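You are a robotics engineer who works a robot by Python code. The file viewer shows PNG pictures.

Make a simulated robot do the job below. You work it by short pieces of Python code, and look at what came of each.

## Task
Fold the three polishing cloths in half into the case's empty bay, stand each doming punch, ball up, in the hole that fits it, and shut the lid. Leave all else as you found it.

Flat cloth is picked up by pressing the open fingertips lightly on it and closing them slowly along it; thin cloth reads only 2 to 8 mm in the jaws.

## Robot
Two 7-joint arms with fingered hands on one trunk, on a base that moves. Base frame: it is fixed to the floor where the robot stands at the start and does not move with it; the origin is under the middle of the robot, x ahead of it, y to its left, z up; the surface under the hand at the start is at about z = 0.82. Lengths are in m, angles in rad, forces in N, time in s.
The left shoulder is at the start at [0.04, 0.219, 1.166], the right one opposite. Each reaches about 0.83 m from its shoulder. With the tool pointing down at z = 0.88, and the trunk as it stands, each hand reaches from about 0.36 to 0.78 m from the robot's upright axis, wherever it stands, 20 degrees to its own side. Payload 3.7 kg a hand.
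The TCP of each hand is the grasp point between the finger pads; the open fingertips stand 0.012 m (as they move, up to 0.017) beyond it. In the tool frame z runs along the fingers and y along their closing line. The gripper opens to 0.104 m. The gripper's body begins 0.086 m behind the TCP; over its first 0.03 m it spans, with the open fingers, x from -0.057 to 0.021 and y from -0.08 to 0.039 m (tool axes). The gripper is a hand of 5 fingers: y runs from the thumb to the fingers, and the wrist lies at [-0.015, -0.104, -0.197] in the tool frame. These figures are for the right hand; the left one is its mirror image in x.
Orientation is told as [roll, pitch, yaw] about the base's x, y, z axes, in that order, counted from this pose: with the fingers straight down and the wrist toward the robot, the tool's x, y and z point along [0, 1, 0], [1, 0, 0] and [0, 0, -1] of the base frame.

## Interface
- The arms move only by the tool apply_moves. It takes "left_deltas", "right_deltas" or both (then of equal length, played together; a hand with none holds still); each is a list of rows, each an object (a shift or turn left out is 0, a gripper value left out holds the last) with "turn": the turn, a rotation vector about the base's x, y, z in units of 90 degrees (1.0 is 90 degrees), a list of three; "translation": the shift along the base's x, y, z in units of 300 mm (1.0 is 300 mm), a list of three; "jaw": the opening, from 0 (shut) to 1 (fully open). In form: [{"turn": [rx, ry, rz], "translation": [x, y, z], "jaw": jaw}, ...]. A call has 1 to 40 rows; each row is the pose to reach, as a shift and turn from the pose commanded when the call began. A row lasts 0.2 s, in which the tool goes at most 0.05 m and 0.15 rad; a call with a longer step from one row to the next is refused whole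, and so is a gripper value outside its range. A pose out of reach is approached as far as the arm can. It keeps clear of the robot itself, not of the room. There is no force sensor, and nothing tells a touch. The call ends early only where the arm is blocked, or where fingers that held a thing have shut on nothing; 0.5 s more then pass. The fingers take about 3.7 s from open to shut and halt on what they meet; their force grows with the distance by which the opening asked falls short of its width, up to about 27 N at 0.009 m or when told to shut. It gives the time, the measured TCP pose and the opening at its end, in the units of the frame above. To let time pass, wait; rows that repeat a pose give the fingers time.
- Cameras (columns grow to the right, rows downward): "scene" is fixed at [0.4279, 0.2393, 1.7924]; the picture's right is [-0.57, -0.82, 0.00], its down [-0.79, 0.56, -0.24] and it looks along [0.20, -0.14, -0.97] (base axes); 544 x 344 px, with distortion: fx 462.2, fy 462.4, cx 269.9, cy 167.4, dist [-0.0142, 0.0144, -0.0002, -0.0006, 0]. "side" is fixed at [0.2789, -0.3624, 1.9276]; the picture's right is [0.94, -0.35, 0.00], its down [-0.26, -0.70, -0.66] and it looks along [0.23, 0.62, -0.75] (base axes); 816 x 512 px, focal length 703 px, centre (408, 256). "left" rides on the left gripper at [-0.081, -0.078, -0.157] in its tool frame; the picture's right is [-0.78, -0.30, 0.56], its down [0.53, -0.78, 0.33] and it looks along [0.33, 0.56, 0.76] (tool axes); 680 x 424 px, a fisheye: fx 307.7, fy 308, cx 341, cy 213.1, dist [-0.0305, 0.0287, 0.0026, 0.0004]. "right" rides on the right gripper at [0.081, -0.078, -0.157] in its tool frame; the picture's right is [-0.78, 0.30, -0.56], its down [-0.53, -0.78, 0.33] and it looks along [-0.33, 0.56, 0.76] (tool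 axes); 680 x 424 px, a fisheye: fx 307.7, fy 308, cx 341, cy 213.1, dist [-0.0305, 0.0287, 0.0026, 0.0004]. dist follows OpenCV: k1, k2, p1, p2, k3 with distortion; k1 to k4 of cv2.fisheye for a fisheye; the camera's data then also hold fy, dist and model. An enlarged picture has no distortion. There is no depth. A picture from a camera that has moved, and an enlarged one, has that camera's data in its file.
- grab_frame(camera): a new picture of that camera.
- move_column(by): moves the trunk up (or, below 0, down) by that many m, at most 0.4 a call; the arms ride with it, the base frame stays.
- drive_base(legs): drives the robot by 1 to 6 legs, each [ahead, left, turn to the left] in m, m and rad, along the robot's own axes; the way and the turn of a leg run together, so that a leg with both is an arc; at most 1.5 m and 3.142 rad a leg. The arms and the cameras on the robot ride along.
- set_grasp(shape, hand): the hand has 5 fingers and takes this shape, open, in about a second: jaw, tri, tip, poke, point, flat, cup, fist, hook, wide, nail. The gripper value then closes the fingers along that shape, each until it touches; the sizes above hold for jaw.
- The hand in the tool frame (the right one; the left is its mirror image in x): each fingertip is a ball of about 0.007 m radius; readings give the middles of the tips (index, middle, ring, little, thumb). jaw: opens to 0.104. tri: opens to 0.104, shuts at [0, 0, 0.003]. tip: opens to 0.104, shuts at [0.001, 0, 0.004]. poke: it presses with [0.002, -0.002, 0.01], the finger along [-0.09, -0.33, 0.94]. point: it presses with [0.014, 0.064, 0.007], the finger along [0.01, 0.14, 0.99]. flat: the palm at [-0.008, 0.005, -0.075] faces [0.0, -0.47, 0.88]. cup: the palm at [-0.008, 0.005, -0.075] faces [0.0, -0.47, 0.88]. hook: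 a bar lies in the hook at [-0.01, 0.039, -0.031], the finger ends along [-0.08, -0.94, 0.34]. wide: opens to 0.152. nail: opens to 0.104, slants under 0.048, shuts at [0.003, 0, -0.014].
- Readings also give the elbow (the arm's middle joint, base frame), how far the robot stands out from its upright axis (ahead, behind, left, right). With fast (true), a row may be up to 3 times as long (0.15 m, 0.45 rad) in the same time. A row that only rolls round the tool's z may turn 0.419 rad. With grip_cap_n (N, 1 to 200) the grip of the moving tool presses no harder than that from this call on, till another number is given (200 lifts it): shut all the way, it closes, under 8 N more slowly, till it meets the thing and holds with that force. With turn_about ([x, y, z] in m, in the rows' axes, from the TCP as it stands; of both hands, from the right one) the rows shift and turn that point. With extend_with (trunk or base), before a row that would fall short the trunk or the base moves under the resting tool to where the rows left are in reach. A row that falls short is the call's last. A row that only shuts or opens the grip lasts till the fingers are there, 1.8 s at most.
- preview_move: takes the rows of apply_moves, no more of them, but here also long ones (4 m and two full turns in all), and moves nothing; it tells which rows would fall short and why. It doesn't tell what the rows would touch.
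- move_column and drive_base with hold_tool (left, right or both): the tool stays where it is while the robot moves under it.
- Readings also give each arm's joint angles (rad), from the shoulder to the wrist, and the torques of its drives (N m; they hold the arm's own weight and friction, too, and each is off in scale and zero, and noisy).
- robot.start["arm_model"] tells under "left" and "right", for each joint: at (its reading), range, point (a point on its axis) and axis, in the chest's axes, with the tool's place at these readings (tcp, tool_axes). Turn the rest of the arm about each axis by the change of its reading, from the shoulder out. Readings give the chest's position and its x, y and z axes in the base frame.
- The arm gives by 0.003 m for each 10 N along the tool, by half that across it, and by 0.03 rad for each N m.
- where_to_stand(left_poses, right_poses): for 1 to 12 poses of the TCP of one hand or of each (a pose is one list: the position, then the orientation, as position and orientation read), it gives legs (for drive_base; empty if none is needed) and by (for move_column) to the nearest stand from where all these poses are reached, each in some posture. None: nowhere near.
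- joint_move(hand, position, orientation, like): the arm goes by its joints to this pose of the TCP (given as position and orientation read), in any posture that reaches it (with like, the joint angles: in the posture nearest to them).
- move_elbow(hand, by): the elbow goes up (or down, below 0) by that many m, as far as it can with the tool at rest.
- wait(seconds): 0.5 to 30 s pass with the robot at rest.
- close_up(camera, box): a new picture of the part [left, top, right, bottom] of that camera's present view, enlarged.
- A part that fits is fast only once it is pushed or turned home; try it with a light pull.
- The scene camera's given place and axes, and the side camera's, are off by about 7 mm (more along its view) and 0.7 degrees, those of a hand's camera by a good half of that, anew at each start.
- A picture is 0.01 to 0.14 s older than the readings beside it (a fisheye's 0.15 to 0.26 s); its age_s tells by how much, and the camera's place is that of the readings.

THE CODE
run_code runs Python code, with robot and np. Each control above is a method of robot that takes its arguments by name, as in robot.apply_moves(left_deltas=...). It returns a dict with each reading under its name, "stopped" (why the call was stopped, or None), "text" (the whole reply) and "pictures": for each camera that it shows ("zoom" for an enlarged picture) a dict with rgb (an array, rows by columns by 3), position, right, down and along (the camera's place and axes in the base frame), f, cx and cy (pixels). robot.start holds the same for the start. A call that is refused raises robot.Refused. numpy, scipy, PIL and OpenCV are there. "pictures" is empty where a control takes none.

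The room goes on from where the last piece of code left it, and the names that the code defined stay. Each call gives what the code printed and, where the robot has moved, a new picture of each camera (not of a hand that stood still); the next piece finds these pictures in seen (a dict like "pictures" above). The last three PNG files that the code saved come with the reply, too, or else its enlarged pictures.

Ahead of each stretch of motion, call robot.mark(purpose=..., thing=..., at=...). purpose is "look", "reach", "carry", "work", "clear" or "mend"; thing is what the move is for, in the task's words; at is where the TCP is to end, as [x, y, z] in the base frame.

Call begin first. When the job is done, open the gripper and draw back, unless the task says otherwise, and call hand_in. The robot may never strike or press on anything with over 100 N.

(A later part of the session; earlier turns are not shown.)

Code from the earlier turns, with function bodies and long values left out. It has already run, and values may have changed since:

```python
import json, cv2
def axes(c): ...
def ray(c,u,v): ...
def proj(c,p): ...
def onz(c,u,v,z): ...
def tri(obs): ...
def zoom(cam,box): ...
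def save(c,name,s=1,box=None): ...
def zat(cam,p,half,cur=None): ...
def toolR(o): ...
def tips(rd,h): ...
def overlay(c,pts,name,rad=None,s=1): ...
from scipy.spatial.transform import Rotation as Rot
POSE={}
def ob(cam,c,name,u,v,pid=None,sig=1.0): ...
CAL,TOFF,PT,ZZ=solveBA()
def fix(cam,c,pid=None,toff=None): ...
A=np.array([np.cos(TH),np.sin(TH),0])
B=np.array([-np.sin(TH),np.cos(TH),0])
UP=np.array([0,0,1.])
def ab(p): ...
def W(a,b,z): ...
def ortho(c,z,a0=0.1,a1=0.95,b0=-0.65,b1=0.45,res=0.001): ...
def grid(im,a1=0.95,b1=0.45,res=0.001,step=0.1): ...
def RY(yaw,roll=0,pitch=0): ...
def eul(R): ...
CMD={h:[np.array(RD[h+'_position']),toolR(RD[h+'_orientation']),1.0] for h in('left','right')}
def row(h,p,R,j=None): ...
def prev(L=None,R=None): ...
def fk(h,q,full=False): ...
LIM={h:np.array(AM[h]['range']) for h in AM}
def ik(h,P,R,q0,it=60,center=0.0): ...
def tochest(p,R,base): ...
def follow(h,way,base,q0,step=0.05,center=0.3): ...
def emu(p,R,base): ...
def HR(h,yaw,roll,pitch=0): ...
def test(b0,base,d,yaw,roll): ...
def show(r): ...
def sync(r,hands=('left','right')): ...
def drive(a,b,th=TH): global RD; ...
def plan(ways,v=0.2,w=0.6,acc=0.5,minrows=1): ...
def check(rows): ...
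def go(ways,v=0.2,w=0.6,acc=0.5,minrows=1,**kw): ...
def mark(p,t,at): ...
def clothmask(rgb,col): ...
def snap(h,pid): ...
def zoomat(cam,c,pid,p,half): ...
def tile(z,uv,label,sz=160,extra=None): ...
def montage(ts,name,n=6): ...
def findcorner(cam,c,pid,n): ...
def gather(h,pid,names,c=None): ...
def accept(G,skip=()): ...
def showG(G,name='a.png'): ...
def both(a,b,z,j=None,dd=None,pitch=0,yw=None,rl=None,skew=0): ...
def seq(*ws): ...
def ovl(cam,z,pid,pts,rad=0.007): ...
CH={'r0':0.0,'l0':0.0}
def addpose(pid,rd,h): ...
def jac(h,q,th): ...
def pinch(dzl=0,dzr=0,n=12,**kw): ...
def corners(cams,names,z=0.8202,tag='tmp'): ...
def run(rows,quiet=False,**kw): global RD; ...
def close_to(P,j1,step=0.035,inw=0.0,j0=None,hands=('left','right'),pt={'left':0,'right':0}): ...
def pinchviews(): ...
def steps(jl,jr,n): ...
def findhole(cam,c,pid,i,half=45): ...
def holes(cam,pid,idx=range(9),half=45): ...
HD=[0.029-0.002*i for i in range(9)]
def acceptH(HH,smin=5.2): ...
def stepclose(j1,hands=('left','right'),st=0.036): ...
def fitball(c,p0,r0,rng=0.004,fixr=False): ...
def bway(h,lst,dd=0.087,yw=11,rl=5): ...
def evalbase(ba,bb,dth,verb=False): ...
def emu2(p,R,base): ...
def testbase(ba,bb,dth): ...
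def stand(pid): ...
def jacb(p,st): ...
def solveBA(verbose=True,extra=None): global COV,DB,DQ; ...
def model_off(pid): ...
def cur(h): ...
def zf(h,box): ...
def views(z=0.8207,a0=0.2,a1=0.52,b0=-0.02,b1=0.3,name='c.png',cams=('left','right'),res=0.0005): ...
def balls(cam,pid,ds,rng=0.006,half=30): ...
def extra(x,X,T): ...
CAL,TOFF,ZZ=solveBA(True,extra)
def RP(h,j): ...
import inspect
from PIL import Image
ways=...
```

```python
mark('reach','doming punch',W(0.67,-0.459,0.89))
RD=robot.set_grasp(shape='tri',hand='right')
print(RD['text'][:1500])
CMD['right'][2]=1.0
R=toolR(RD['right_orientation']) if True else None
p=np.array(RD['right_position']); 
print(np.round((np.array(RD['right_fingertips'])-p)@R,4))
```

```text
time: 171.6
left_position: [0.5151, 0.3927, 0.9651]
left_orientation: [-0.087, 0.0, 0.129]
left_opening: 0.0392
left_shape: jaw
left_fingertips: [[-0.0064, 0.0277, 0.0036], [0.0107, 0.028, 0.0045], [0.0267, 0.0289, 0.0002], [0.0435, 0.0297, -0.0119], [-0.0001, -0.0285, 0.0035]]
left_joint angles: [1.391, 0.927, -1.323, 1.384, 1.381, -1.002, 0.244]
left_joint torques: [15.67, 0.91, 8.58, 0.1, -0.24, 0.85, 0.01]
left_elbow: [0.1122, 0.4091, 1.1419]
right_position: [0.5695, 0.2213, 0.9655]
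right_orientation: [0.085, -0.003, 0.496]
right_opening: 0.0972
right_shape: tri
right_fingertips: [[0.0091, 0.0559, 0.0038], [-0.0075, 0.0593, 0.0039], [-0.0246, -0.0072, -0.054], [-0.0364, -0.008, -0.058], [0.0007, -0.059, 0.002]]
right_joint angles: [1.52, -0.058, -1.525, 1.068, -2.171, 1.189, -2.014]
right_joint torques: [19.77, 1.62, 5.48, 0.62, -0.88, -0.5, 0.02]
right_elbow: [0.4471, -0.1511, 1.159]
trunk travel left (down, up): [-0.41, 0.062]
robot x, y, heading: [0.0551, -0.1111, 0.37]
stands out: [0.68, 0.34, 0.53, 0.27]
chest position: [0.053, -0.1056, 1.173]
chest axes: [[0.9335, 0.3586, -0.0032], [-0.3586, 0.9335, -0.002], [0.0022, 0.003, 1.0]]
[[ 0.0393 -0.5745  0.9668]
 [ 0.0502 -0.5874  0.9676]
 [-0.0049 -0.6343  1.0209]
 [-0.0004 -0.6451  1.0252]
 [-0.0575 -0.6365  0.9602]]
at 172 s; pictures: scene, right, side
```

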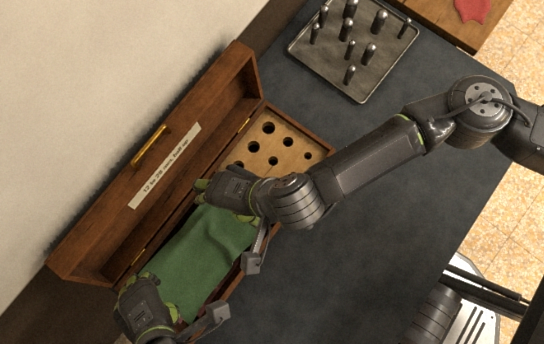

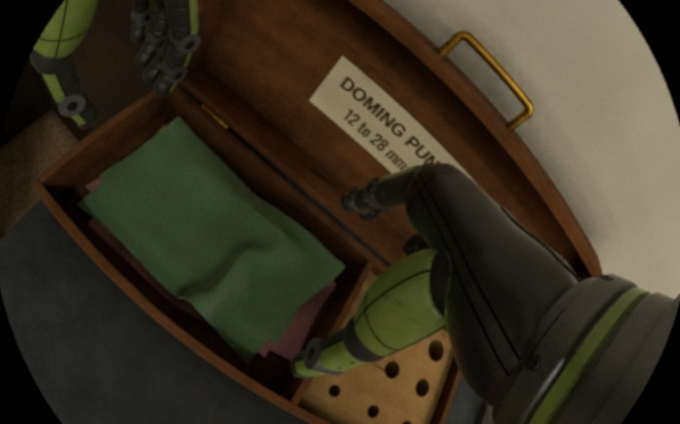

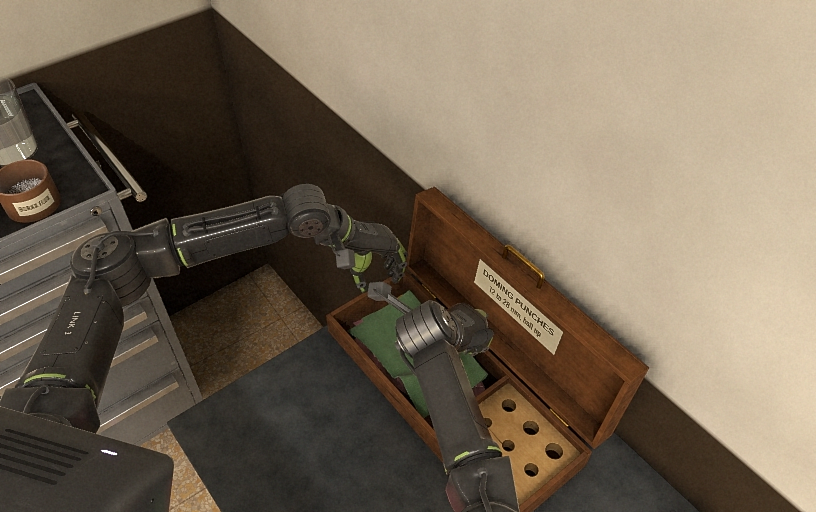

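```python
print({k:np.round(ab(v),4) for k,v in PT.items() if k.startswith('ball') or k.startswith('h')})
```

```text
{'h0': array([ 0.6719, -0.1671,  0.8546]), 'h1': array([ 0.672 , -0.1142,  0.8546]), 'h2': array([ 0.6721, -0.0613,  0.8546]), 'h3': array([ 0.6201, -0.1671,  0.8546]), 'h4': array([ 0.6201, -0.1142,  0.8546]), 'h5': array([ 0.6201, -0.0612,  0.8546]), 'h6': array([ 0.568 , -0.1671,  0.8546]), 'h7': array([ 0.5681, -0.1141,  0.8546]), 'h8': array([ 0.5682, -0.0612,  0.8546]), 'hd_l': array([0.7608, 0.0743, 1.0534]), 'hd_r': array([ 0.7612, -0.0057,  1.0541]), 'hl1': array([0.7123, 0.2246, 0.8743]), 'hl2': array([0.7135, 0.1851, 0.8728]), 'hr1': array([ 0.7132, -0.115 ,  0.8725]), 'hr2': array([ 0.7127, -0.1547,  0.8731]), 'ball16': array([ 0.7217, -0.4067,  0.8904]), 'ball20': array([ 0.732 , -0.4549,  0.8884]), 'ball28': array([ 0.694 , -0.5122,  0.8844]), 'ball24': array([ 0.6706, -0.4591,  0.8864]), 'ball14': array([ 0.6355, -0.4211,  0.8914]), 'ball22': array([ 0.5966, -0.4387,  0.8875]), 'ball18': array([ 0.6019, -0.3702,  0.8894]), 'ball26': array([ 0.6223, -0.5213,  0.8855]), 'ball12': array([ 0.5669, -0.5396,  0.8925])}
at 172 s; pictures: none, as the robot has not moved
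```

```python
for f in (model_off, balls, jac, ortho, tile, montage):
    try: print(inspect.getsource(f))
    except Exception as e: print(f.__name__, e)
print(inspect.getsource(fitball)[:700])
PIT=-8
def GR(yaw): return RY(yaw,0,PIT)
w_={'right':[(W(0.60,-0.15,0.975),GR(3),0.7),(W(0.64,-0.38,0.965),GR(-6),0.48),(W(0.690,-0.508,0.928),GR(-10),0.42)]}
print(check(plan(w_,0.25)))
print(LIM['right'])
```

```text
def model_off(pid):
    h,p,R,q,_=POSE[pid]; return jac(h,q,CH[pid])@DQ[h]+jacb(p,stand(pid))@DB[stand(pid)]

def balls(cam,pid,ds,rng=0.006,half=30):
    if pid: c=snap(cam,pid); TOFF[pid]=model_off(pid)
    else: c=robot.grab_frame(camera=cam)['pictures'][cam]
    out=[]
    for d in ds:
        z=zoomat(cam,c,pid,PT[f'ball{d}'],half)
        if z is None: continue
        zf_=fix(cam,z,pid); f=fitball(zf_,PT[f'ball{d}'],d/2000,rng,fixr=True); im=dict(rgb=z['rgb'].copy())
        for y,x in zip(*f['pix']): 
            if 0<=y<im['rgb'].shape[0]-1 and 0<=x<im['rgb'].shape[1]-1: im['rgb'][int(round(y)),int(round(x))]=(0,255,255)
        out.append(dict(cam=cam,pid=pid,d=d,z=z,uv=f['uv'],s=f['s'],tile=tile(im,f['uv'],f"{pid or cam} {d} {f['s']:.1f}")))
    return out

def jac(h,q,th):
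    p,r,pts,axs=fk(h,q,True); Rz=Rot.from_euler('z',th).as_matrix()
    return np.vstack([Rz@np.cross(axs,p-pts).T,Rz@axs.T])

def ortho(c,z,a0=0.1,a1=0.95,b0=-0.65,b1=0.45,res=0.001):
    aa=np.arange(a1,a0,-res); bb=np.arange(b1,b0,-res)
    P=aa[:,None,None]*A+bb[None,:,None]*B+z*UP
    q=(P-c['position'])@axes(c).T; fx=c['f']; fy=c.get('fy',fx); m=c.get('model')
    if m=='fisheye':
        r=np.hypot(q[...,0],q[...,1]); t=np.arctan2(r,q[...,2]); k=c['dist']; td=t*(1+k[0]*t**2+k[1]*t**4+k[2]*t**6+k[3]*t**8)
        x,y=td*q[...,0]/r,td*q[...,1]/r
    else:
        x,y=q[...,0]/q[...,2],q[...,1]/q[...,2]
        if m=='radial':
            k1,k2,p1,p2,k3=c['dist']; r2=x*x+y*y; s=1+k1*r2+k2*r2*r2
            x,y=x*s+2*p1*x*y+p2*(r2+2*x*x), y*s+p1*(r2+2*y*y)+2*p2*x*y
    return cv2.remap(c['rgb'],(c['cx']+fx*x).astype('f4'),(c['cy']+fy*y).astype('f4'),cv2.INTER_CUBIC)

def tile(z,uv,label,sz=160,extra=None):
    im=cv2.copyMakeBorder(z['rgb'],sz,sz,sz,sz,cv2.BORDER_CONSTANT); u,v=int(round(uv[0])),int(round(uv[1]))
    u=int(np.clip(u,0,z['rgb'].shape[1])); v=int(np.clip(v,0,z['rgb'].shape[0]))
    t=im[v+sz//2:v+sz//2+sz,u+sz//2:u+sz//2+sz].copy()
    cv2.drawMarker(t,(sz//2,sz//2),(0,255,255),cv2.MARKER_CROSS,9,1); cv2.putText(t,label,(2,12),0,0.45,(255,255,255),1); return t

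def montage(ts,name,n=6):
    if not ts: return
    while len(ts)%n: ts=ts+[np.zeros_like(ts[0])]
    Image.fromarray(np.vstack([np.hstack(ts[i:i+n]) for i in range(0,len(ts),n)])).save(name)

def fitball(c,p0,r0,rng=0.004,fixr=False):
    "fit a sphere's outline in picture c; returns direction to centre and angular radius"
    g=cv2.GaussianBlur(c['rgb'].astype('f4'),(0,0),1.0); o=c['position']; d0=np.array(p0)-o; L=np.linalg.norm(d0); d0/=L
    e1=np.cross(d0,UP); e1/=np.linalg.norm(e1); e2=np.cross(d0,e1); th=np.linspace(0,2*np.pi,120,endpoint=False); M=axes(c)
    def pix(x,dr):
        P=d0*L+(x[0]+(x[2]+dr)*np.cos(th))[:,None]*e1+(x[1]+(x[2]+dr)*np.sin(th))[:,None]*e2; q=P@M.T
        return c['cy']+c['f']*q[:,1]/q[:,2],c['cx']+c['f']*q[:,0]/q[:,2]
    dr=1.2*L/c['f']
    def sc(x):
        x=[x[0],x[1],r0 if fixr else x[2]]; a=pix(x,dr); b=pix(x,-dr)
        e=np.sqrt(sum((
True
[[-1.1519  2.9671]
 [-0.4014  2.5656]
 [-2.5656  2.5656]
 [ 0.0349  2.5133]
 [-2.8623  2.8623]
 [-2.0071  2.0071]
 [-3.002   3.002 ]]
at 172 s; pictures: scene, side
```

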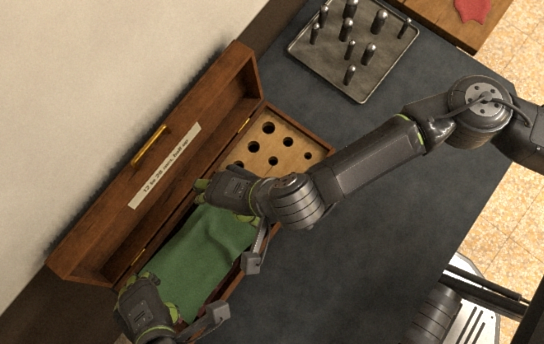

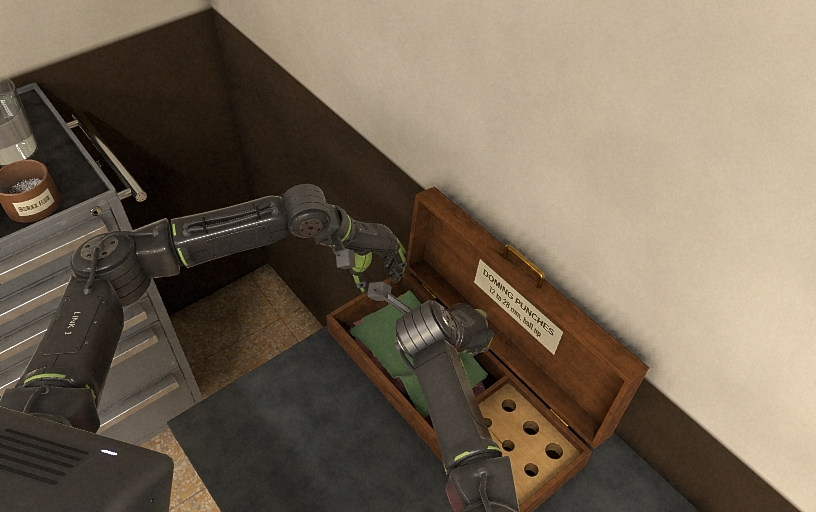

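```python
mark('reach','28 mm doming punch',W(0.693,-0.512,0.886))
w_={'right':[(W(0.605,-0.15,0.972),GR(3),0.75),(W(0.645,-0.38,0.96),GR(-6),0.5),(W(0.692,-0.511,0.922),GR(-10),0.42)]}
go(w_,v=0.25)
print(RD['right_fingertips'])
BB=balls('right','p28a',[28,26,24,20,16,14,22,18,12],rng=0.005,half=40)
for x in BB:
    z_=fix('right',x['z'],x['pid']); p0=PT[f"ball{x['d']}"]; q=onz(z_,*x['uv'],p0[2]); print(x['d'],((ab(q)-ab(p0))*1000).round(1),round(x['s'],1))
montage([x['tile'] for x in BB],'c.png',5)
print(model_off('p28a'))
```

```text
t=175.8 stop=None base=[0.0551, -0.1111, 0.37] chest=[0.0537, -0.1082, 1.1731]
 left: ab=[0.6106 0.2155 0.9653] d=[ 0.5941 -0.5416  0.3   ] dR=[0.07 0.01 0.09] open=0.0392 q=[1.389, 0.929, -1.323, 1.381, 1.384, -1.0, 0.241] tq=[15.76, 0.41, 8.61, 0.15, -0.23, 0.84, 0.01]
 right: ab=[ 0.6916 -0.5104  0.9222] d=[-0.4345  0.5564  0.2   ] dR=[0.08 0.22 0.24] open=0.044 q=[1.449, 0.965, -1.602, 1.22, -2.087, 0.764, -2.41] tq=[16.61, 2.72, 5.96, 0.39, -0.68, -0.63, 0.1]
[[0.0094, 0.0292, 0.0041], [-0.0093, 0.0288, 0.0046], [-0.0252, -0.0071, -0.0548], [-0.0366, -0.0081, -0.0619], [0.0001, -0.0303, 0.003]]
28 [0.1 0.5 0. ] 5.0
26 [0.2 0.4 0. ] 5.1
24 [0.3 0.4 0. ] 5.2
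20 [0.5 0.4 0. ] 3.8
16 [0.4 0.2 0. ] 4.7
14 [0.3 0.7 0. ] 6.0
22 [0.3 0.7 0. ] 6.2
18 [0.4 0.6 0. ] 5.6
[ 0.0008 -0.0019  0.0005 -0.0037 -0.0027 -0.0027]
at 176 s; pictures: scene, right, side, c.png
```

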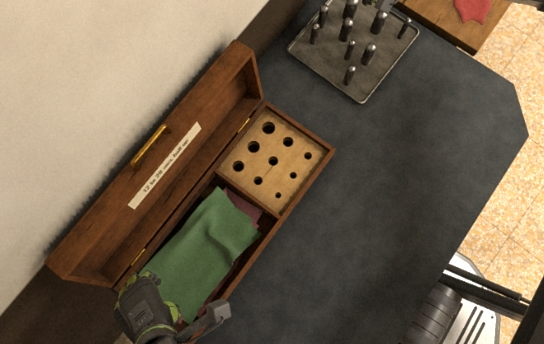

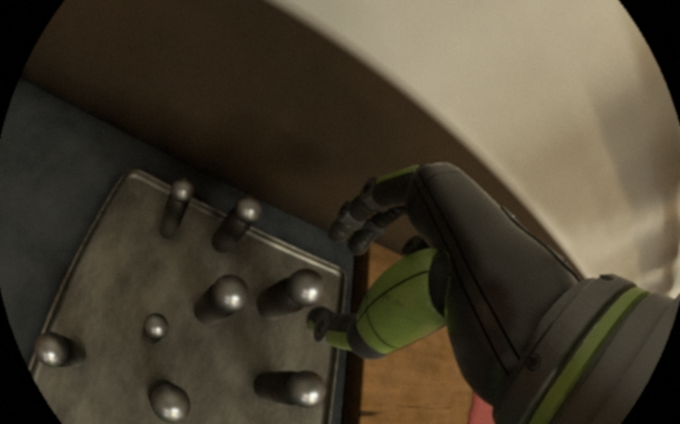

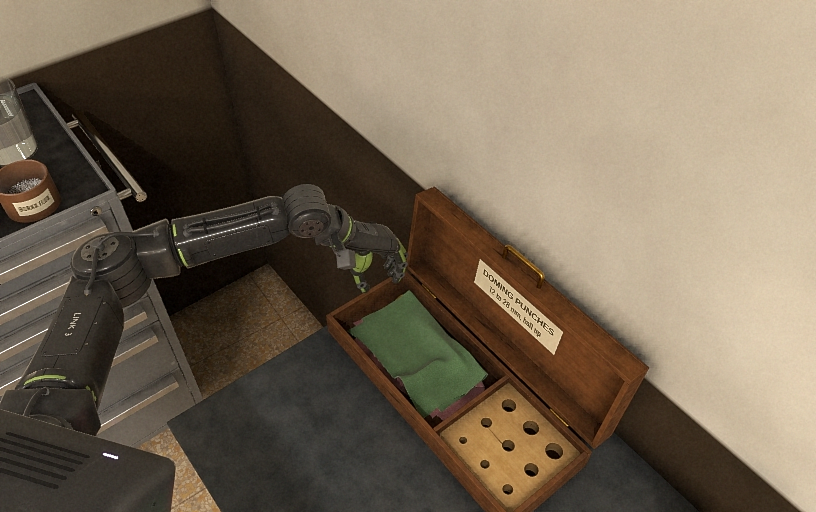

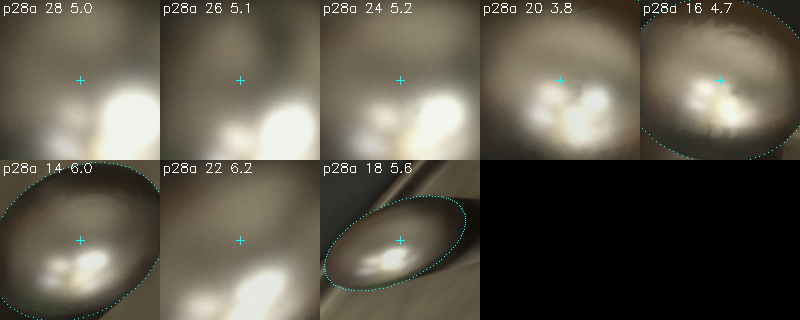

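```python
def offnow(h='right'):
    addpose('now',RD,h); return model_off('now')
def ballin(d):
    s=d/2000+0.007; return np.array([0,(s-np.sqrt(s*s-0.00935**2))/2-0.0006,0.003])
def graspp(d,R,corr=np.zeros(3)):
    o=offnow(); Rt=Rot.from_rotvec(o[3:]).as_matrix()@R
    return PT[f'ball{d}']+corr-Rt@ballin(d)-o[:3]
corr=W(0.0003,0.0005,0)
R=GR(-10); p=graspp(28,R,corr); print(ab(p))
go({'right':[(p+UP*0.012,R,0.40),(p,R,0.36)]},v=0.08,quiet=True); show(RD); print(RD['right_fingertips'])
def pz(name=None,box=(200,190,400,390)):
    z=zf('right',box); 
    if name: save(z,name)
    return z
z0=pz('a.png')
RD=robot.apply_moves(right_deltas=[{'jaw':0.0}],grip_cap_n=12); CMD['right'][2]=0.0; show(RD); print(RD['right_fingertips']); print(RD['text'][:300])
z1=pz('b.png')
```

```text
[ 0.6932 -0.5095  0.8869]
t=177.3 stop=None base=[0.0551, -0.1111, 0.37] chest=[0.0536, -0.1081, 1.1731]
 left: ab=[0.6105 0.2153 0.9653] d=[ 0.533  -0.7321  0.3   ] dR=[0.07 0.01 0.09] open=0.0392 q=[1.389, 0.929, -1.323, 1.381, 1.384, -1.0, 0.241] tq=[15.8, 1.09, 8.65, 0.06, -0.23, 0.85, -0.01]
 right: ab=[ 0.6926 -0.5086  0.8871] d=[-0.6333  0.9393  0.2285] dR=[-0.03  0.21  0.22] open=0.038 q=[1.384, 0.937, -1.613, 1.182, -2.129, 0.696, -2.368] tq=[17.21, 4.4, 6.1, -0.07, -0.56, -0.65, 0.0]
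[[0.0092, 0.0248, 0.003], [-0.0084, 0.0259, 0.0036], [-0.0252, -0.0071, -0.0548], [-0.0357, -0.008, -0.0623], [0.0002, -0.0257, 0.002]]
t=178.8 stop=None base=[0.0551, -0.1111, 0.37] chest=[0.0538, -0.1081, 1.1731]
 left: ab=[0.6107 0.2153 0.9653] d=[ 0.6588 -0.6674  0.3   ] dR=[0.07 0.01 0.09] open=0.0392 q=[1.389, 0.929, -1.321, 1.381, 1.384, -1.0, 0.241] tq=[15.81, 1.0, 8.54, 0.12, -0.24, 0.84, 0.01]
 right: ab=[ 0.6926 -0.5085  0.8869] d=[-0.6027  1.0345  0.0285] dR=[-0.03  0.21  0.22] open=0.0228 q=[1.384, 0.937, -1.613, 1.182, -2.129, 0.696, -2.368] tq=[16.71, 4.44, 6.2, 0.29, -0.7, -0.64, 0.06]
[[0.0084, 0.0164, 0.0022], [-0.0073, 0.0184, 0.0047], [-0.0252, -0.0069, -0.0598], [-0.0363, -0.0075, -0.0648], [0.0009, -0.0183, 0.0034]]
time: 178.8
left_position: [0.5156, 0.3917, 0.9653]
left_orientation: [-0.086, 0.0, 0.129]
left_opening: 0.0392
left_shape: jaw
left_fingertips: [[-0.0064, 0.0277, 0.0036], [0.0107, 0.028, 0.0045], [0.0267, 0.0289, 0.0002], [0.0435, 0.0297, -0.0119], [-0.0001, -0.0285, 0.0035]]
left_joint angles: [1
at 179 s; pictures: scene, right, side, a.png, b.png
```

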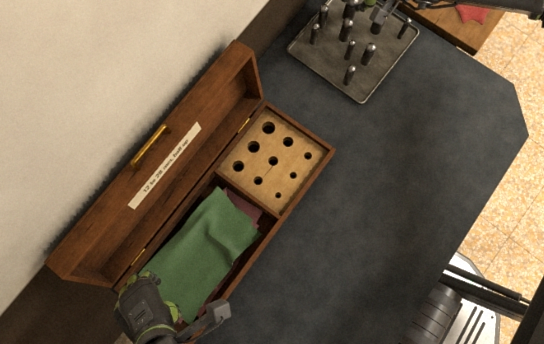

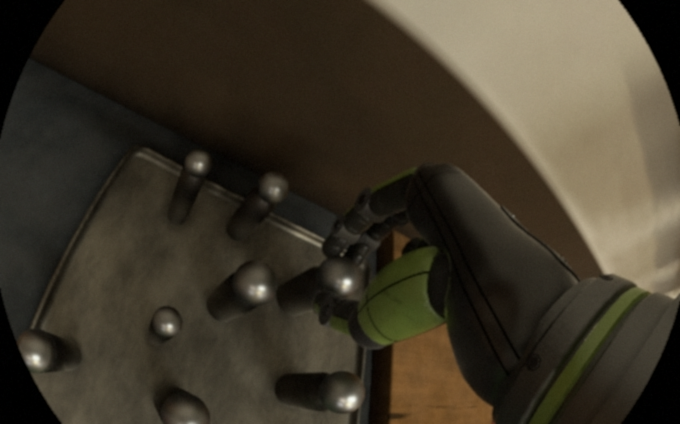

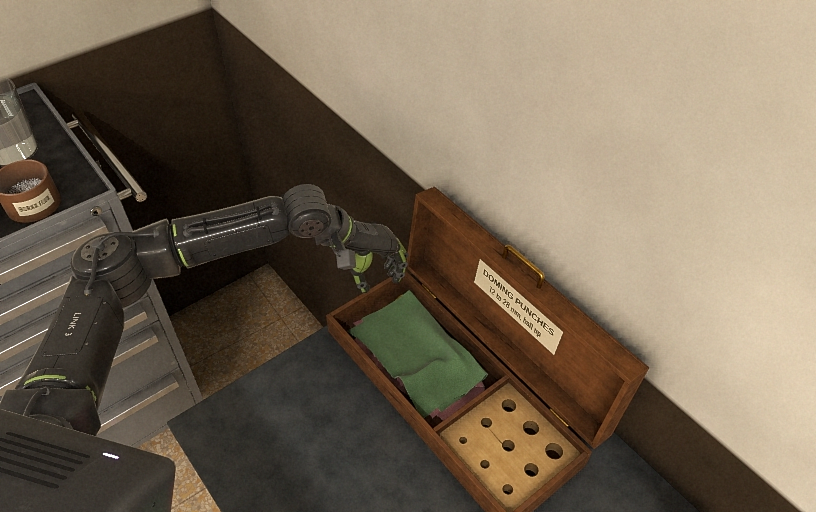

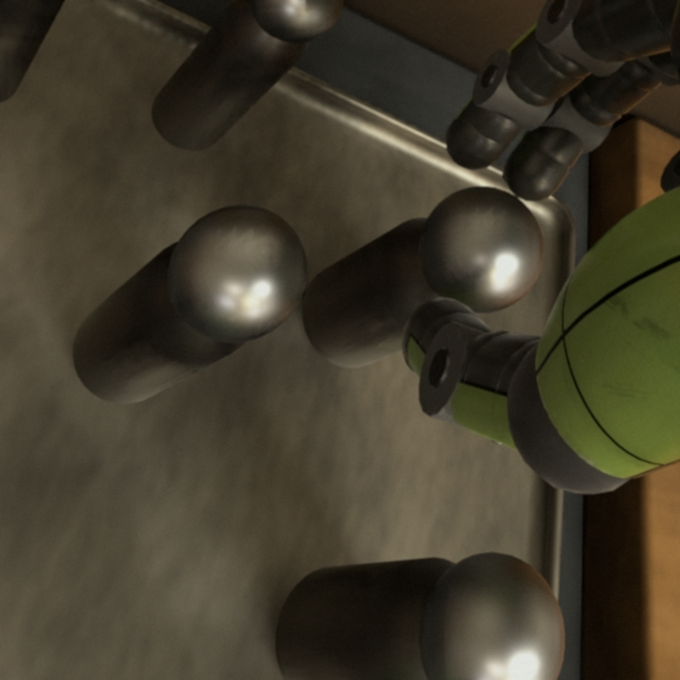

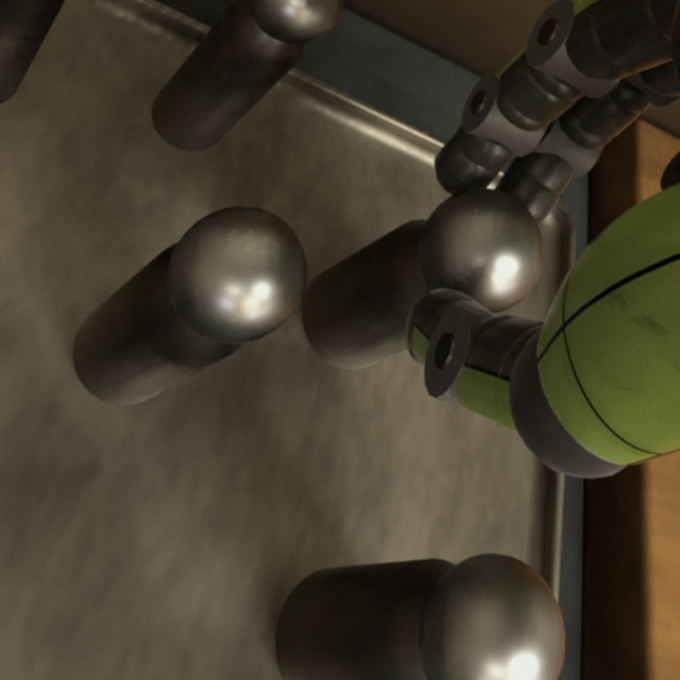

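```python
def truepose(h='right'):
    o=offnow(h); return np.array(RD[h+'_position'])+o[:3], Rot.from_rotvec(o[3:]).as_matrix()@toolR(RD[h+'_orientation'])
def offat(p,R,h='right'):
    base=RD['robot x, y, heading']; q0=np.array(RD[h+'_joint angles'])
    Rc=np.array(RD['chest axes']).T; pc=np.array(RD['chest position'])
    # walk the arm model there
    p0=np.array(RD[h+'_position']); R0_=toolR(RD[h+'_orientation']); q=q0
    for t in np.linspace(0,1,8)[1:]:
        Rt=Rot.from_rotvec(t*Rot.from_matrix(R@R0_.T).as_rotvec()).as_matrix()@R0_
        q,e,m=ik(h,Rc.T@(p0+(p-p0)*t-pc),Rc.T@Rt,q)
    POSE['tmp']=(h,p,R,q,None); CH['tmp']=base[2]
    return model_off('tmp'),q
pt,Rt=truepose()
ball=PT['ball28']+corr; bot=ball.copy(); bot[2]=0.8234
HELD=dict(d=28,ball=Rt.T@(ball-pt),bot=Rt.T@(bot-pt)); print(HELD)
def told_for(botw,R):
    p=botw-R@HELD['bot']; o,q=offat(p,R); return botw-Rot.from_rotvec(o[3:]).as_matrix()@R@HELD['bot']-o[:3]
R=GR(-4); ph=told_for(PT['h0']+UP*0.008,R); print(ab(ph),offat(ph,R))
p0=CMD['right'][0]
mark('carry','28 mm doming punch',ph-UP*0.03)
w_={'right':[(p0+UP*0.045,None,None),(W(0.685,-0.495,0.978),GR(-10),None),(W(0.652,-0.36,0.99),GR(-8),None),(W(0.65,-0.22,0.975),GR(-5),None),(ph+W(-0.002,-0.002,0.022),R,None),(ph,R,None)]}
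go(w_,v=0.15,acc=0.8); print(RD['right_fingertips'])
z1=pz('a.png',(230,220,370,360))
c=cur('left'); u,v=proj(c,PT['h0']+UP*0.03); print(u,v)
z2=zf('left',(u-55,max(v-55,0),u+55,max(v-55,0)+110)); save(z2,'b.png')
```

```text
{'d': 28, 'ball': array([-0.0009,  0.0012,  0.0032]), 'bot': array([-0.0007, -0.0072,  0.0637])}
[ 0.6678 -0.1639  0.9261] (array([ 0.0027, -0.0014,  0.0006, -0.0027, -0.0055, -0.0024]), array([ 1.4549,  0.3599, -1.6047,  1.3551, -2.4215,  1.1927, -1.8259]))
t=183.7 stop=None base=[0.0551, -0.1111, 0.37] chest=[0.0538, -0.1066, 1.1705]
 left: ab=[0.6109 0.2167 0.9649] d=[ 0.8963  0.7267 -0.1   ] dR=[0.02 0.   0.09] open=0.0392 q=[1.395, 0.93, -1.321, 1.384, 1.384, -1.005, 0.243] tq=[15.69, 0.41, 8.59, 0.14, -0.25, 0.84, 0.02]
 right: ab=[ 0.6674 -0.1631  0.9272] d=[-0.4485  0.7943  1.0817] dR=[-0.05  0.2   0.01] open=0.0192 q=[1.494, 0.37, -1.651, 1.372, -2.386, 1.176, -1.803] tq=[22.08, 2.11, 7.21, 0.7, -1.63, -0.44, 0.02]
[[0.0074, 0.0136, 0.0043], [-0.0089, 0.0171, 0.0038], [-0.0249, -0.0047, -0.0652], [-0.0368, -0.0063, -0.0703], [0.0009, -0.0183, 0.0034]]
592.3485779145024 23.268117090607888
at 184 s; pictures: scene, right, side, a.png, b.png
```

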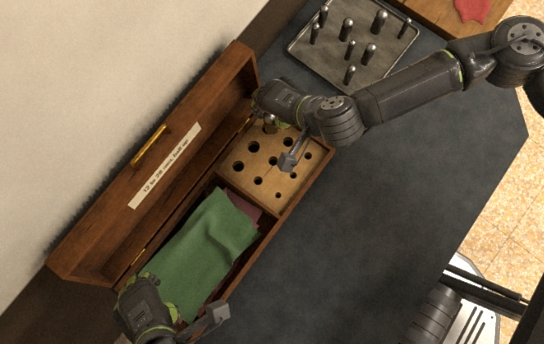

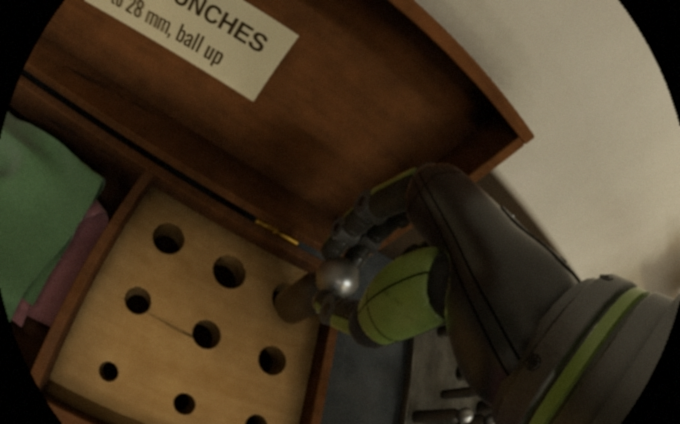

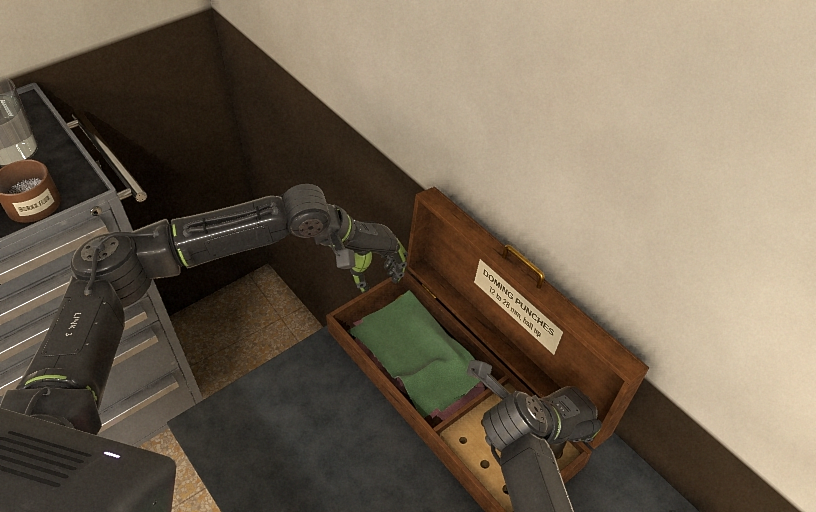

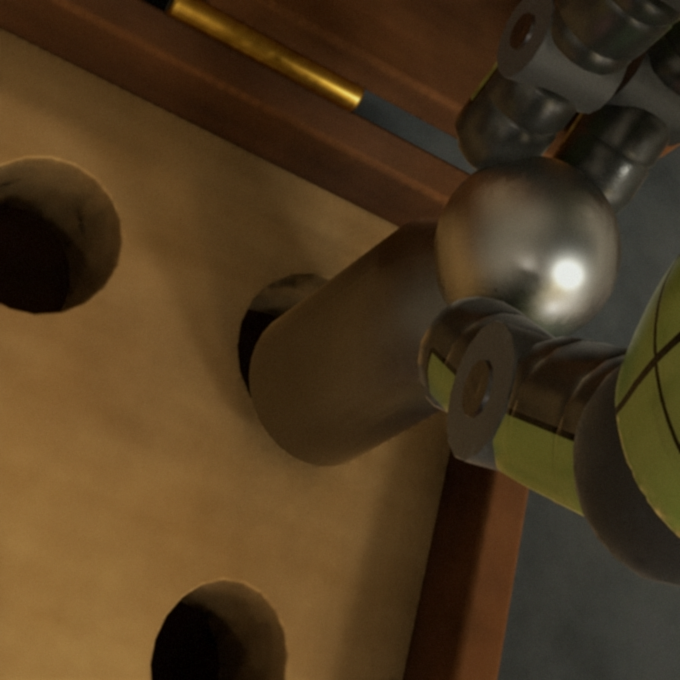

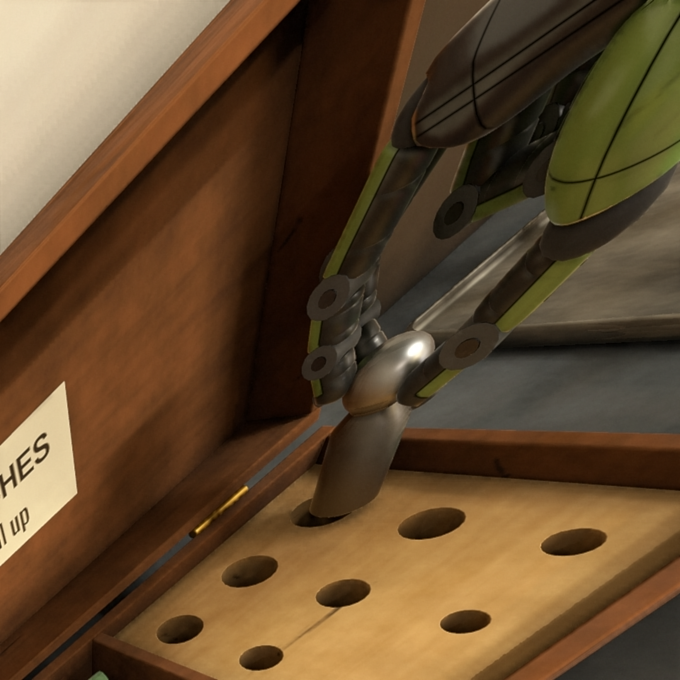

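```python
from scipy.ndimage import map_coordinates as mc
from scipy.optimize import least_squares, minimize
def pj(c,P):
    q=(np.asarray(P)-c['position'])@axes(c).T
    return np.stack([c['cx']+c['f']*q[...,0]/q[...,2],c['cy']+c.get('fy',c['f'])*q[...,1]/q[...,2]],-1)
def prep(c,s=1.0):
    c['g']=np.sqrt(cv2.GaussianBlur(c['rgb'].astype('f4'),(0,0),s)+4)*16; return c
def samp(c,U): return np.stack([mc(c['g'][...,k],[U[...,1],U[...,0]],order=1,mode='nearest') for k in range(3)],-1)
def nrm2(c,P,T):
    t=pj(c,P+T*1e-4)-pj(c,P); t/=np.linalg.norm(t,axis=1)[:,None]; return np.stack([t[:,1],-t[:,0]],1),t
def edges(c,P,T,span):
    U=pj(c,P); n,t=nrm2(c,P,T); s=np.arange(-span-1,span+1.01,0.5)
    I=sum(samp(c,U[:,None]+s[None,:,None]*n[:,None]+k*t[:,None]) for k in(-1.5,0,1.5))/3
    G=np.linalg.norm(I[:,4:]-I[:,:-4],axis=2)/2; s=s[2:-2]
    i=np.argmax(G*np.exp(-0.5*(s/(span*0.8))**2),1); 
    ar=np.arange(len(i))
    for _ in range(3):
        i=np.clip(i,1,len(s)-2); i=i+(G[ar,i+1]>G[ar,i])*1-((G[ar,i-1]>G[ar,i])&(G[ar,i+1]<=G[ar,i]))*1
    i=np.clip(i,1,len(s)-2); a,b_,d_=G[ar,i-1],G[ar,i],G[ar,i+1]; o=s[i]+0.5*np.clip(0.5*(a-d_)/np.minimum(a-2*b_+d_,-1e-6),-1,1)
    H,Wd=c['rgb'].shape[:2]; ok=(U[:,0]>3)&(U[:,0]<Wd-4)&(U[:,1]>3)&(U[:,1]<H-4)
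    return U+o[:,None]*n,n,np.clip((b_-1.0)/5,0,1)*ok
def circ(cn,r,n=48,a0=0,a1=2*np.pi):
    th=np.linspace(a0,a1,n,endpoint=False); return cn+r*(np.outer(np.cos(th),A)+np.outer(np.sin(th),B)), -np.outer(np.sin(th),A)+np.outer(np.cos(th),B)
def camx(c,x):
    d=dict(c); M=Rot.from_rotvec(x[3:6]).as_matrix(); d['position']=c['position']+x[:3]
    for a in('right','down','along'): d[a]=M@c[a]
    return d
def mmpx(c,p):
    return 1/np.sqrt(np.linalg.norm(pj(c,p+0.001*np.cross(UP,(p-c['position'])/np.linalg.norm(np.cross(UP,p-c['position']))))-pj(c,p))**2)
def hidden(c,P,bodies):
    o=c['position']; out=np.zeros(len(P),bool)
    for p0,p1,r in bodies:
        for t in np.linspace(0,1,14):
            s=p0+(p1-p0)*t; d=P-o; L=np.linalg.norm(d,axis=1); d=d/L[:,None]; k=d@(s-o)
            out|=(np.linalg.norm((s-o)-k[:,None]*d,axis=1)<r)&(k<L)
    return out
def fitcam(c,idx,bodies=(),prior=(0.0015,0.004)):
    PP=[circ(PT[f'h{i}'],HD[i]/2) for i in idx]; P=np.vstack([p for p,t in PP]); T=np.vstack([t for p,t in PP])
    k=~hidden(c,P,bodies); P,T=P[k],T[k]; m=mmpx(c,P.mean(0)); x=np.zeros(6)
    # coarse shift
    n,t=nrm2(c,P,T); best=None
    for da in np.arange(-3,3.1,0.5):
        for db in np.arange(-3,3.1,0.5):
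            U=pj(c,P+(da*A+db*B)/1000); e=np.sqrt(np.minimum(np.linalg.norm(samp(c,U+n*0.35/m)-samp(c,U-n*0.35/m),axis=1),80)).mean()
            if best is None or e>best[0]: best=(e,da,db)
    x[:3]=-(best[1]*A+best[2]*B)/1000
    for span in(1.0,0.6,0.6):
        F,n,w=edges(camx(c,x),P,T,max(span/m,3))
        f=lambda x:np.r_[w*np.sum((pj(camx(c,x),P)-F)*n,1)*m/0.2,x[:3]/prior[0],x[3:]/prior[1]]
        s=least_squares(f,x,loss='soft_l1',x_scale=0.001); x=s.x
    d=camx(c,x); d['fitx']=x; d['hres']=np.median(np.abs(s.fun[:-6][w>0.3]))*0.2; d['hP']=P; return d
PL=0.075
def pmodel(c,bot,u,r,parts='sbr',t1=None):
    o=c['position']; w=(o-bot)-((o-bot)@u)*u; D=np.linalg.norm(w); e1=w/D; e2=np.cross(u,e1); ph=np.arccos(r/D); P=[];T=[];K=[]
    t1=t1 or PL-2*r-0.004
    for s in(1,-1):
        t=np.linspace(0.002,t1,30); P.append(bot+r*(np.cos(ph)*e1+s*np.sin(ph)*e2)+t[:,None]*u); T.append(np.tile(u,(30,1))); K+=['s']*30
    th=np.linspace(-ph,ph,40)*0.97; P.append(bot+r*(np.outer(np.cos(th),e1)+np.outer(np.sin(th),e2))); T.append(-np.outer(np.sin(th),e1)+np.outer(np.cos(th),e2)); K+=['r']*40
    cb=bot+u*(PL-r); d=cb-o; L=np.linalg.norm(d); d/=L; f1=np.cross(d,UP); f1/=np.linalg.norm(f1); f2=np.cross(d,f1); th=np.linspace(0,2*np.pi,60,endpoint=False)
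    P.append(cb-d*r*r/L+r*np.sqrt(1-(r/L)**2)*(np.outer(np.cos(th),f1)+np.outer(np.sin(th),f2))); T.append(-np.outer(np.sin(th),f1)+np.outer(np.cos(th),f2)); K+=['b']*60
    return np.vstack(P),np.vstack(T),np.array(K)
def handbodies():
    pt,Rt=truepose(); tp=np.array(RD['right_fingertips']); L=lambda v:pt+Rt@np.array(v)
    return [(L(tp[4]),L(tp[4]+[0,-0.018,-0.016]),0.0105),(L(tp[4]+[0,-0.018,-0.016]),L([0,-0.04,-0.05]),0.012),(L(tp[0]),L(tp[0]+[0,0.008,-0.03]),0.0085),(L(tp[1]),L(tp[1]+[0,0.008,-0.03]),0.0085)]
def unpack(x,r):
    cb=x[:3]; u=UP+x[3]*A+x[4]*B; u=u/np.linalg.norm(u); return cb-u*(PL-r),u
def fitpunch(cs,cb0,r,bodies,tilt0=(0,0),rng=0.2,zprior=0.002,zmin=None):
    x=np.r_[cb0,tilt0]; ms=[mmpx(c,cb0-UP*0.04) for c in cs]
    def vis(c,x):
        b,u=unpack(x,r); P,T,K=pmodel(c,b,u,r); k=~hidden(c,P,bodies); k&=~((K!='b')&hidden(c,P,[(x[:3],x[:3],r+0.0005)]))
        if zmin is not None: k&=P[:,2]>zmin
        return k
    ks=[vis(c,x) for c in cs]
    def score(x,kinds,dr):
        b,u=unpack(x,r); tot=0
        for c,k,m in zip(cs,ks,ms):
            P,T,K=pmodel(c,b,u,r); kk=k&np.isin(K,kinds)
            if kk.sum()<3: continue
            U=pj(c,P[kk]); n,t=nrm2(c,P[kk],T[kk]); tot+=np.sqrt(np.minimum(np.linalg.norm(samp(c,U+n*dr/m)-samp(c,U-n*dr/m),axis=1),50)).mean()
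        return tot
    g=np.arange(-0.003,0.0031,0.00075)
    x=max((x+np.r_[a*A+b*B+z*UP,0,0] for a in g for b in g for z in g[::2]),key=lambda y:score(y,['b'],0.4))
    g=np.arange(-rng,rng+1e-6,0.015)
    x=max((x+np.r_[0,0,0,a,b] for a in g for b in g),key=lambda y:score(y,['s','r'],0.5))
    for span in(1.2,0.8,0.5,0.5):
        E=[]
        for c,m in zip(cs,ms):
            b,u=unpack(x,r); P,T,K=pmodel(c,b,u,r); F,n,w=edges(c,P,T,max(span/m,2.5)); E.append((F,n,w*vis(c,x)))
        def f(y):
            b,u=unpack(y,r); return np.r_[np.concatenate([w*np.sum((pj(c,pmodel(c,b,u,r)[0])-F)*n,1)*m/0.15 for c,m,(F,n,w) in zip(cs,ms,E)]),(y[2]-cb0[2])/zprior]
        s=least_squares(f,x,loss='cauchy',x_scale=[0.001]*3+[0.02]*2); x=s.x
    b,u=unpack(x,r); ww=np.concatenate([e[2] for e in E])
    return dict(x=x,bot=b,u=u,ball=x[:3],res=np.median(np.abs(s.fun[:-1][ww>0.3]))*0.15,E=E,r=r)
def recam(c,p,size=0.11,N=660):
    d=p-c['position']; L=np.linalg.norm(d); d=d/L; rt=np.cross(d,UP); rt/=np.linalg.norm(rt); dn=np.cross(d,rt); f=N*L/size
    v=dict(position=c['position'],right=rt,down=dn,along=d,f=f,cx=N/2,cy=N/2)
    X,Y=np.meshgrid(np.arange(N)-N/2,np.arange(N)-N/2); U=pj(c,c['position']+d+X[...,None]/f*rt+Y[...,None]/f*dn)
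    v['rgb']=cv2.remap(c['rgb'],U[...,0].astype('f4'),U[...,1].astype('f4'),cv2.INTER_CUBIC); return v
def drawfit(cs,F,hi,name='c.png',size=0.10):
    ims=[]
    for c,E in zip(cs,F['E']):
        v=recam(c,F['bot']+UP*0.022,size); im=np.clip(255*(v['rgb']/255.)**0.65,0,255).astype('u1'); P,T,K=pmodel(c,F['bot'],F['u'],F['r'])
        for (x,y),w in zip(pj(v,P),E[2]): cv2.circle(im,(int(round(x)),int(round(y))),1,(0,255,255) if w>0.3 else (255,0,0),-1)
        for x,y in pj(v,circ(PT[f'h{hi}'],HD[hi]/2)[0]): cv2.circle(im,(int(round(x)),int(round(y))),1,(255,255,0),-1)
        ims.append(im)
    Image.fromarray(np.hstack(ims)).save(name)
def boxfor(cam,pts,pad=8):
    addpose('t'+cam[0],RD,cam); TOFF['t'+cam[0]]=model_off('t'+cam[0]); c=cur(cam); U=np.array([proj(c,p) for p in pts]); H,Wd=c['rgb'].shape[:2]
    lo=np.maximum(U.min(0)-pad,0); hi=np.minimum(U.max(0)+pad,[Wd,H]); return (lo[0],lo[1],hi[0],hi[1])
SEATED={}
def measure(d,near,cams=('right','left'),name='c.png',zmin=None):
    hi=(28-d)//2; r=d/2000; pt,Rt=truepose(); cb0=pt+Rt@HELD['ball']; b0=pt+Rt@HELD['bot']; u0=(cb0-b0)/np.linalg.norm(cb0-b0)
    pts=list(circ(cb0,r*1.2,8)[0])+[cb0+UP*r*1.2]+list(circ(b0,r+0.008,8)[0])+[p for i in near for p in circ(PT[f'h{i}'],HD[i]/2,8)[0]]
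    hb=handbodies(); sb=[(PT[f'h{(28-k)//2}'],PT[f'h{(28-k)//2}']+UP*(0.05-k/2000),k/2000+0.002) for k in SEATED]
    cs=[]
    for cam in cams:
        c=prep(zf(cam,boxfor(cam,pts,6 if cam=='right' else 3))); cs.append(fitcam(c,near,hb+sb+[(b0,cb0,r+0.006)]))
    F=fitpunch(cs,cb0,r,hb+sb,tilt0=(u0@A/u0[2],u0@B/u0[2]),zmin=zmin); F['cs']=cs
    for cam,c in zip(cams,cs): print(cam,'cam fix',(ab(c['fitx'][:3])*1000).round(1),np.degrees(c['fitx'][3:]).round(2),'res',round(c['hres'],3),c['rgb'].shape,'mm/px',round(mmpx(c,b0),3))
    F['err']=ab(F['bot']-PT[f'h{hi}']); print('bottom-hole mm',(F['err']*1000).round(2),'tilt deg (top toward a,b)',np.degrees(F['x'][3:]).round(2),'ball-pred',(ab(F['ball']-cb0)*1000).round(1),'res',round(F['res'],3))
    drawfit(cs,F,hi,name); return F
F=measure(28,[1,3,4])
```

```text
right cam fix [-0.7  1.1 -0.4] [-0.   -0.23  0.09] res 0.13 (680, 680, 3) mm/px 0.237
left cam fix [-4.7  0.9 -0.2] [ 0.1  -0.51  0.17] res 0.152 (680, 680, 3) mm/px 0.399
bottom-hole mm [-7.4  -0.71  6.78] tilt deg (top toward a,b) [5.85 0.25] ball-pred [-0.3 -1.2 -2.6] res 0.167
at 184 s; pictures: c.png
```

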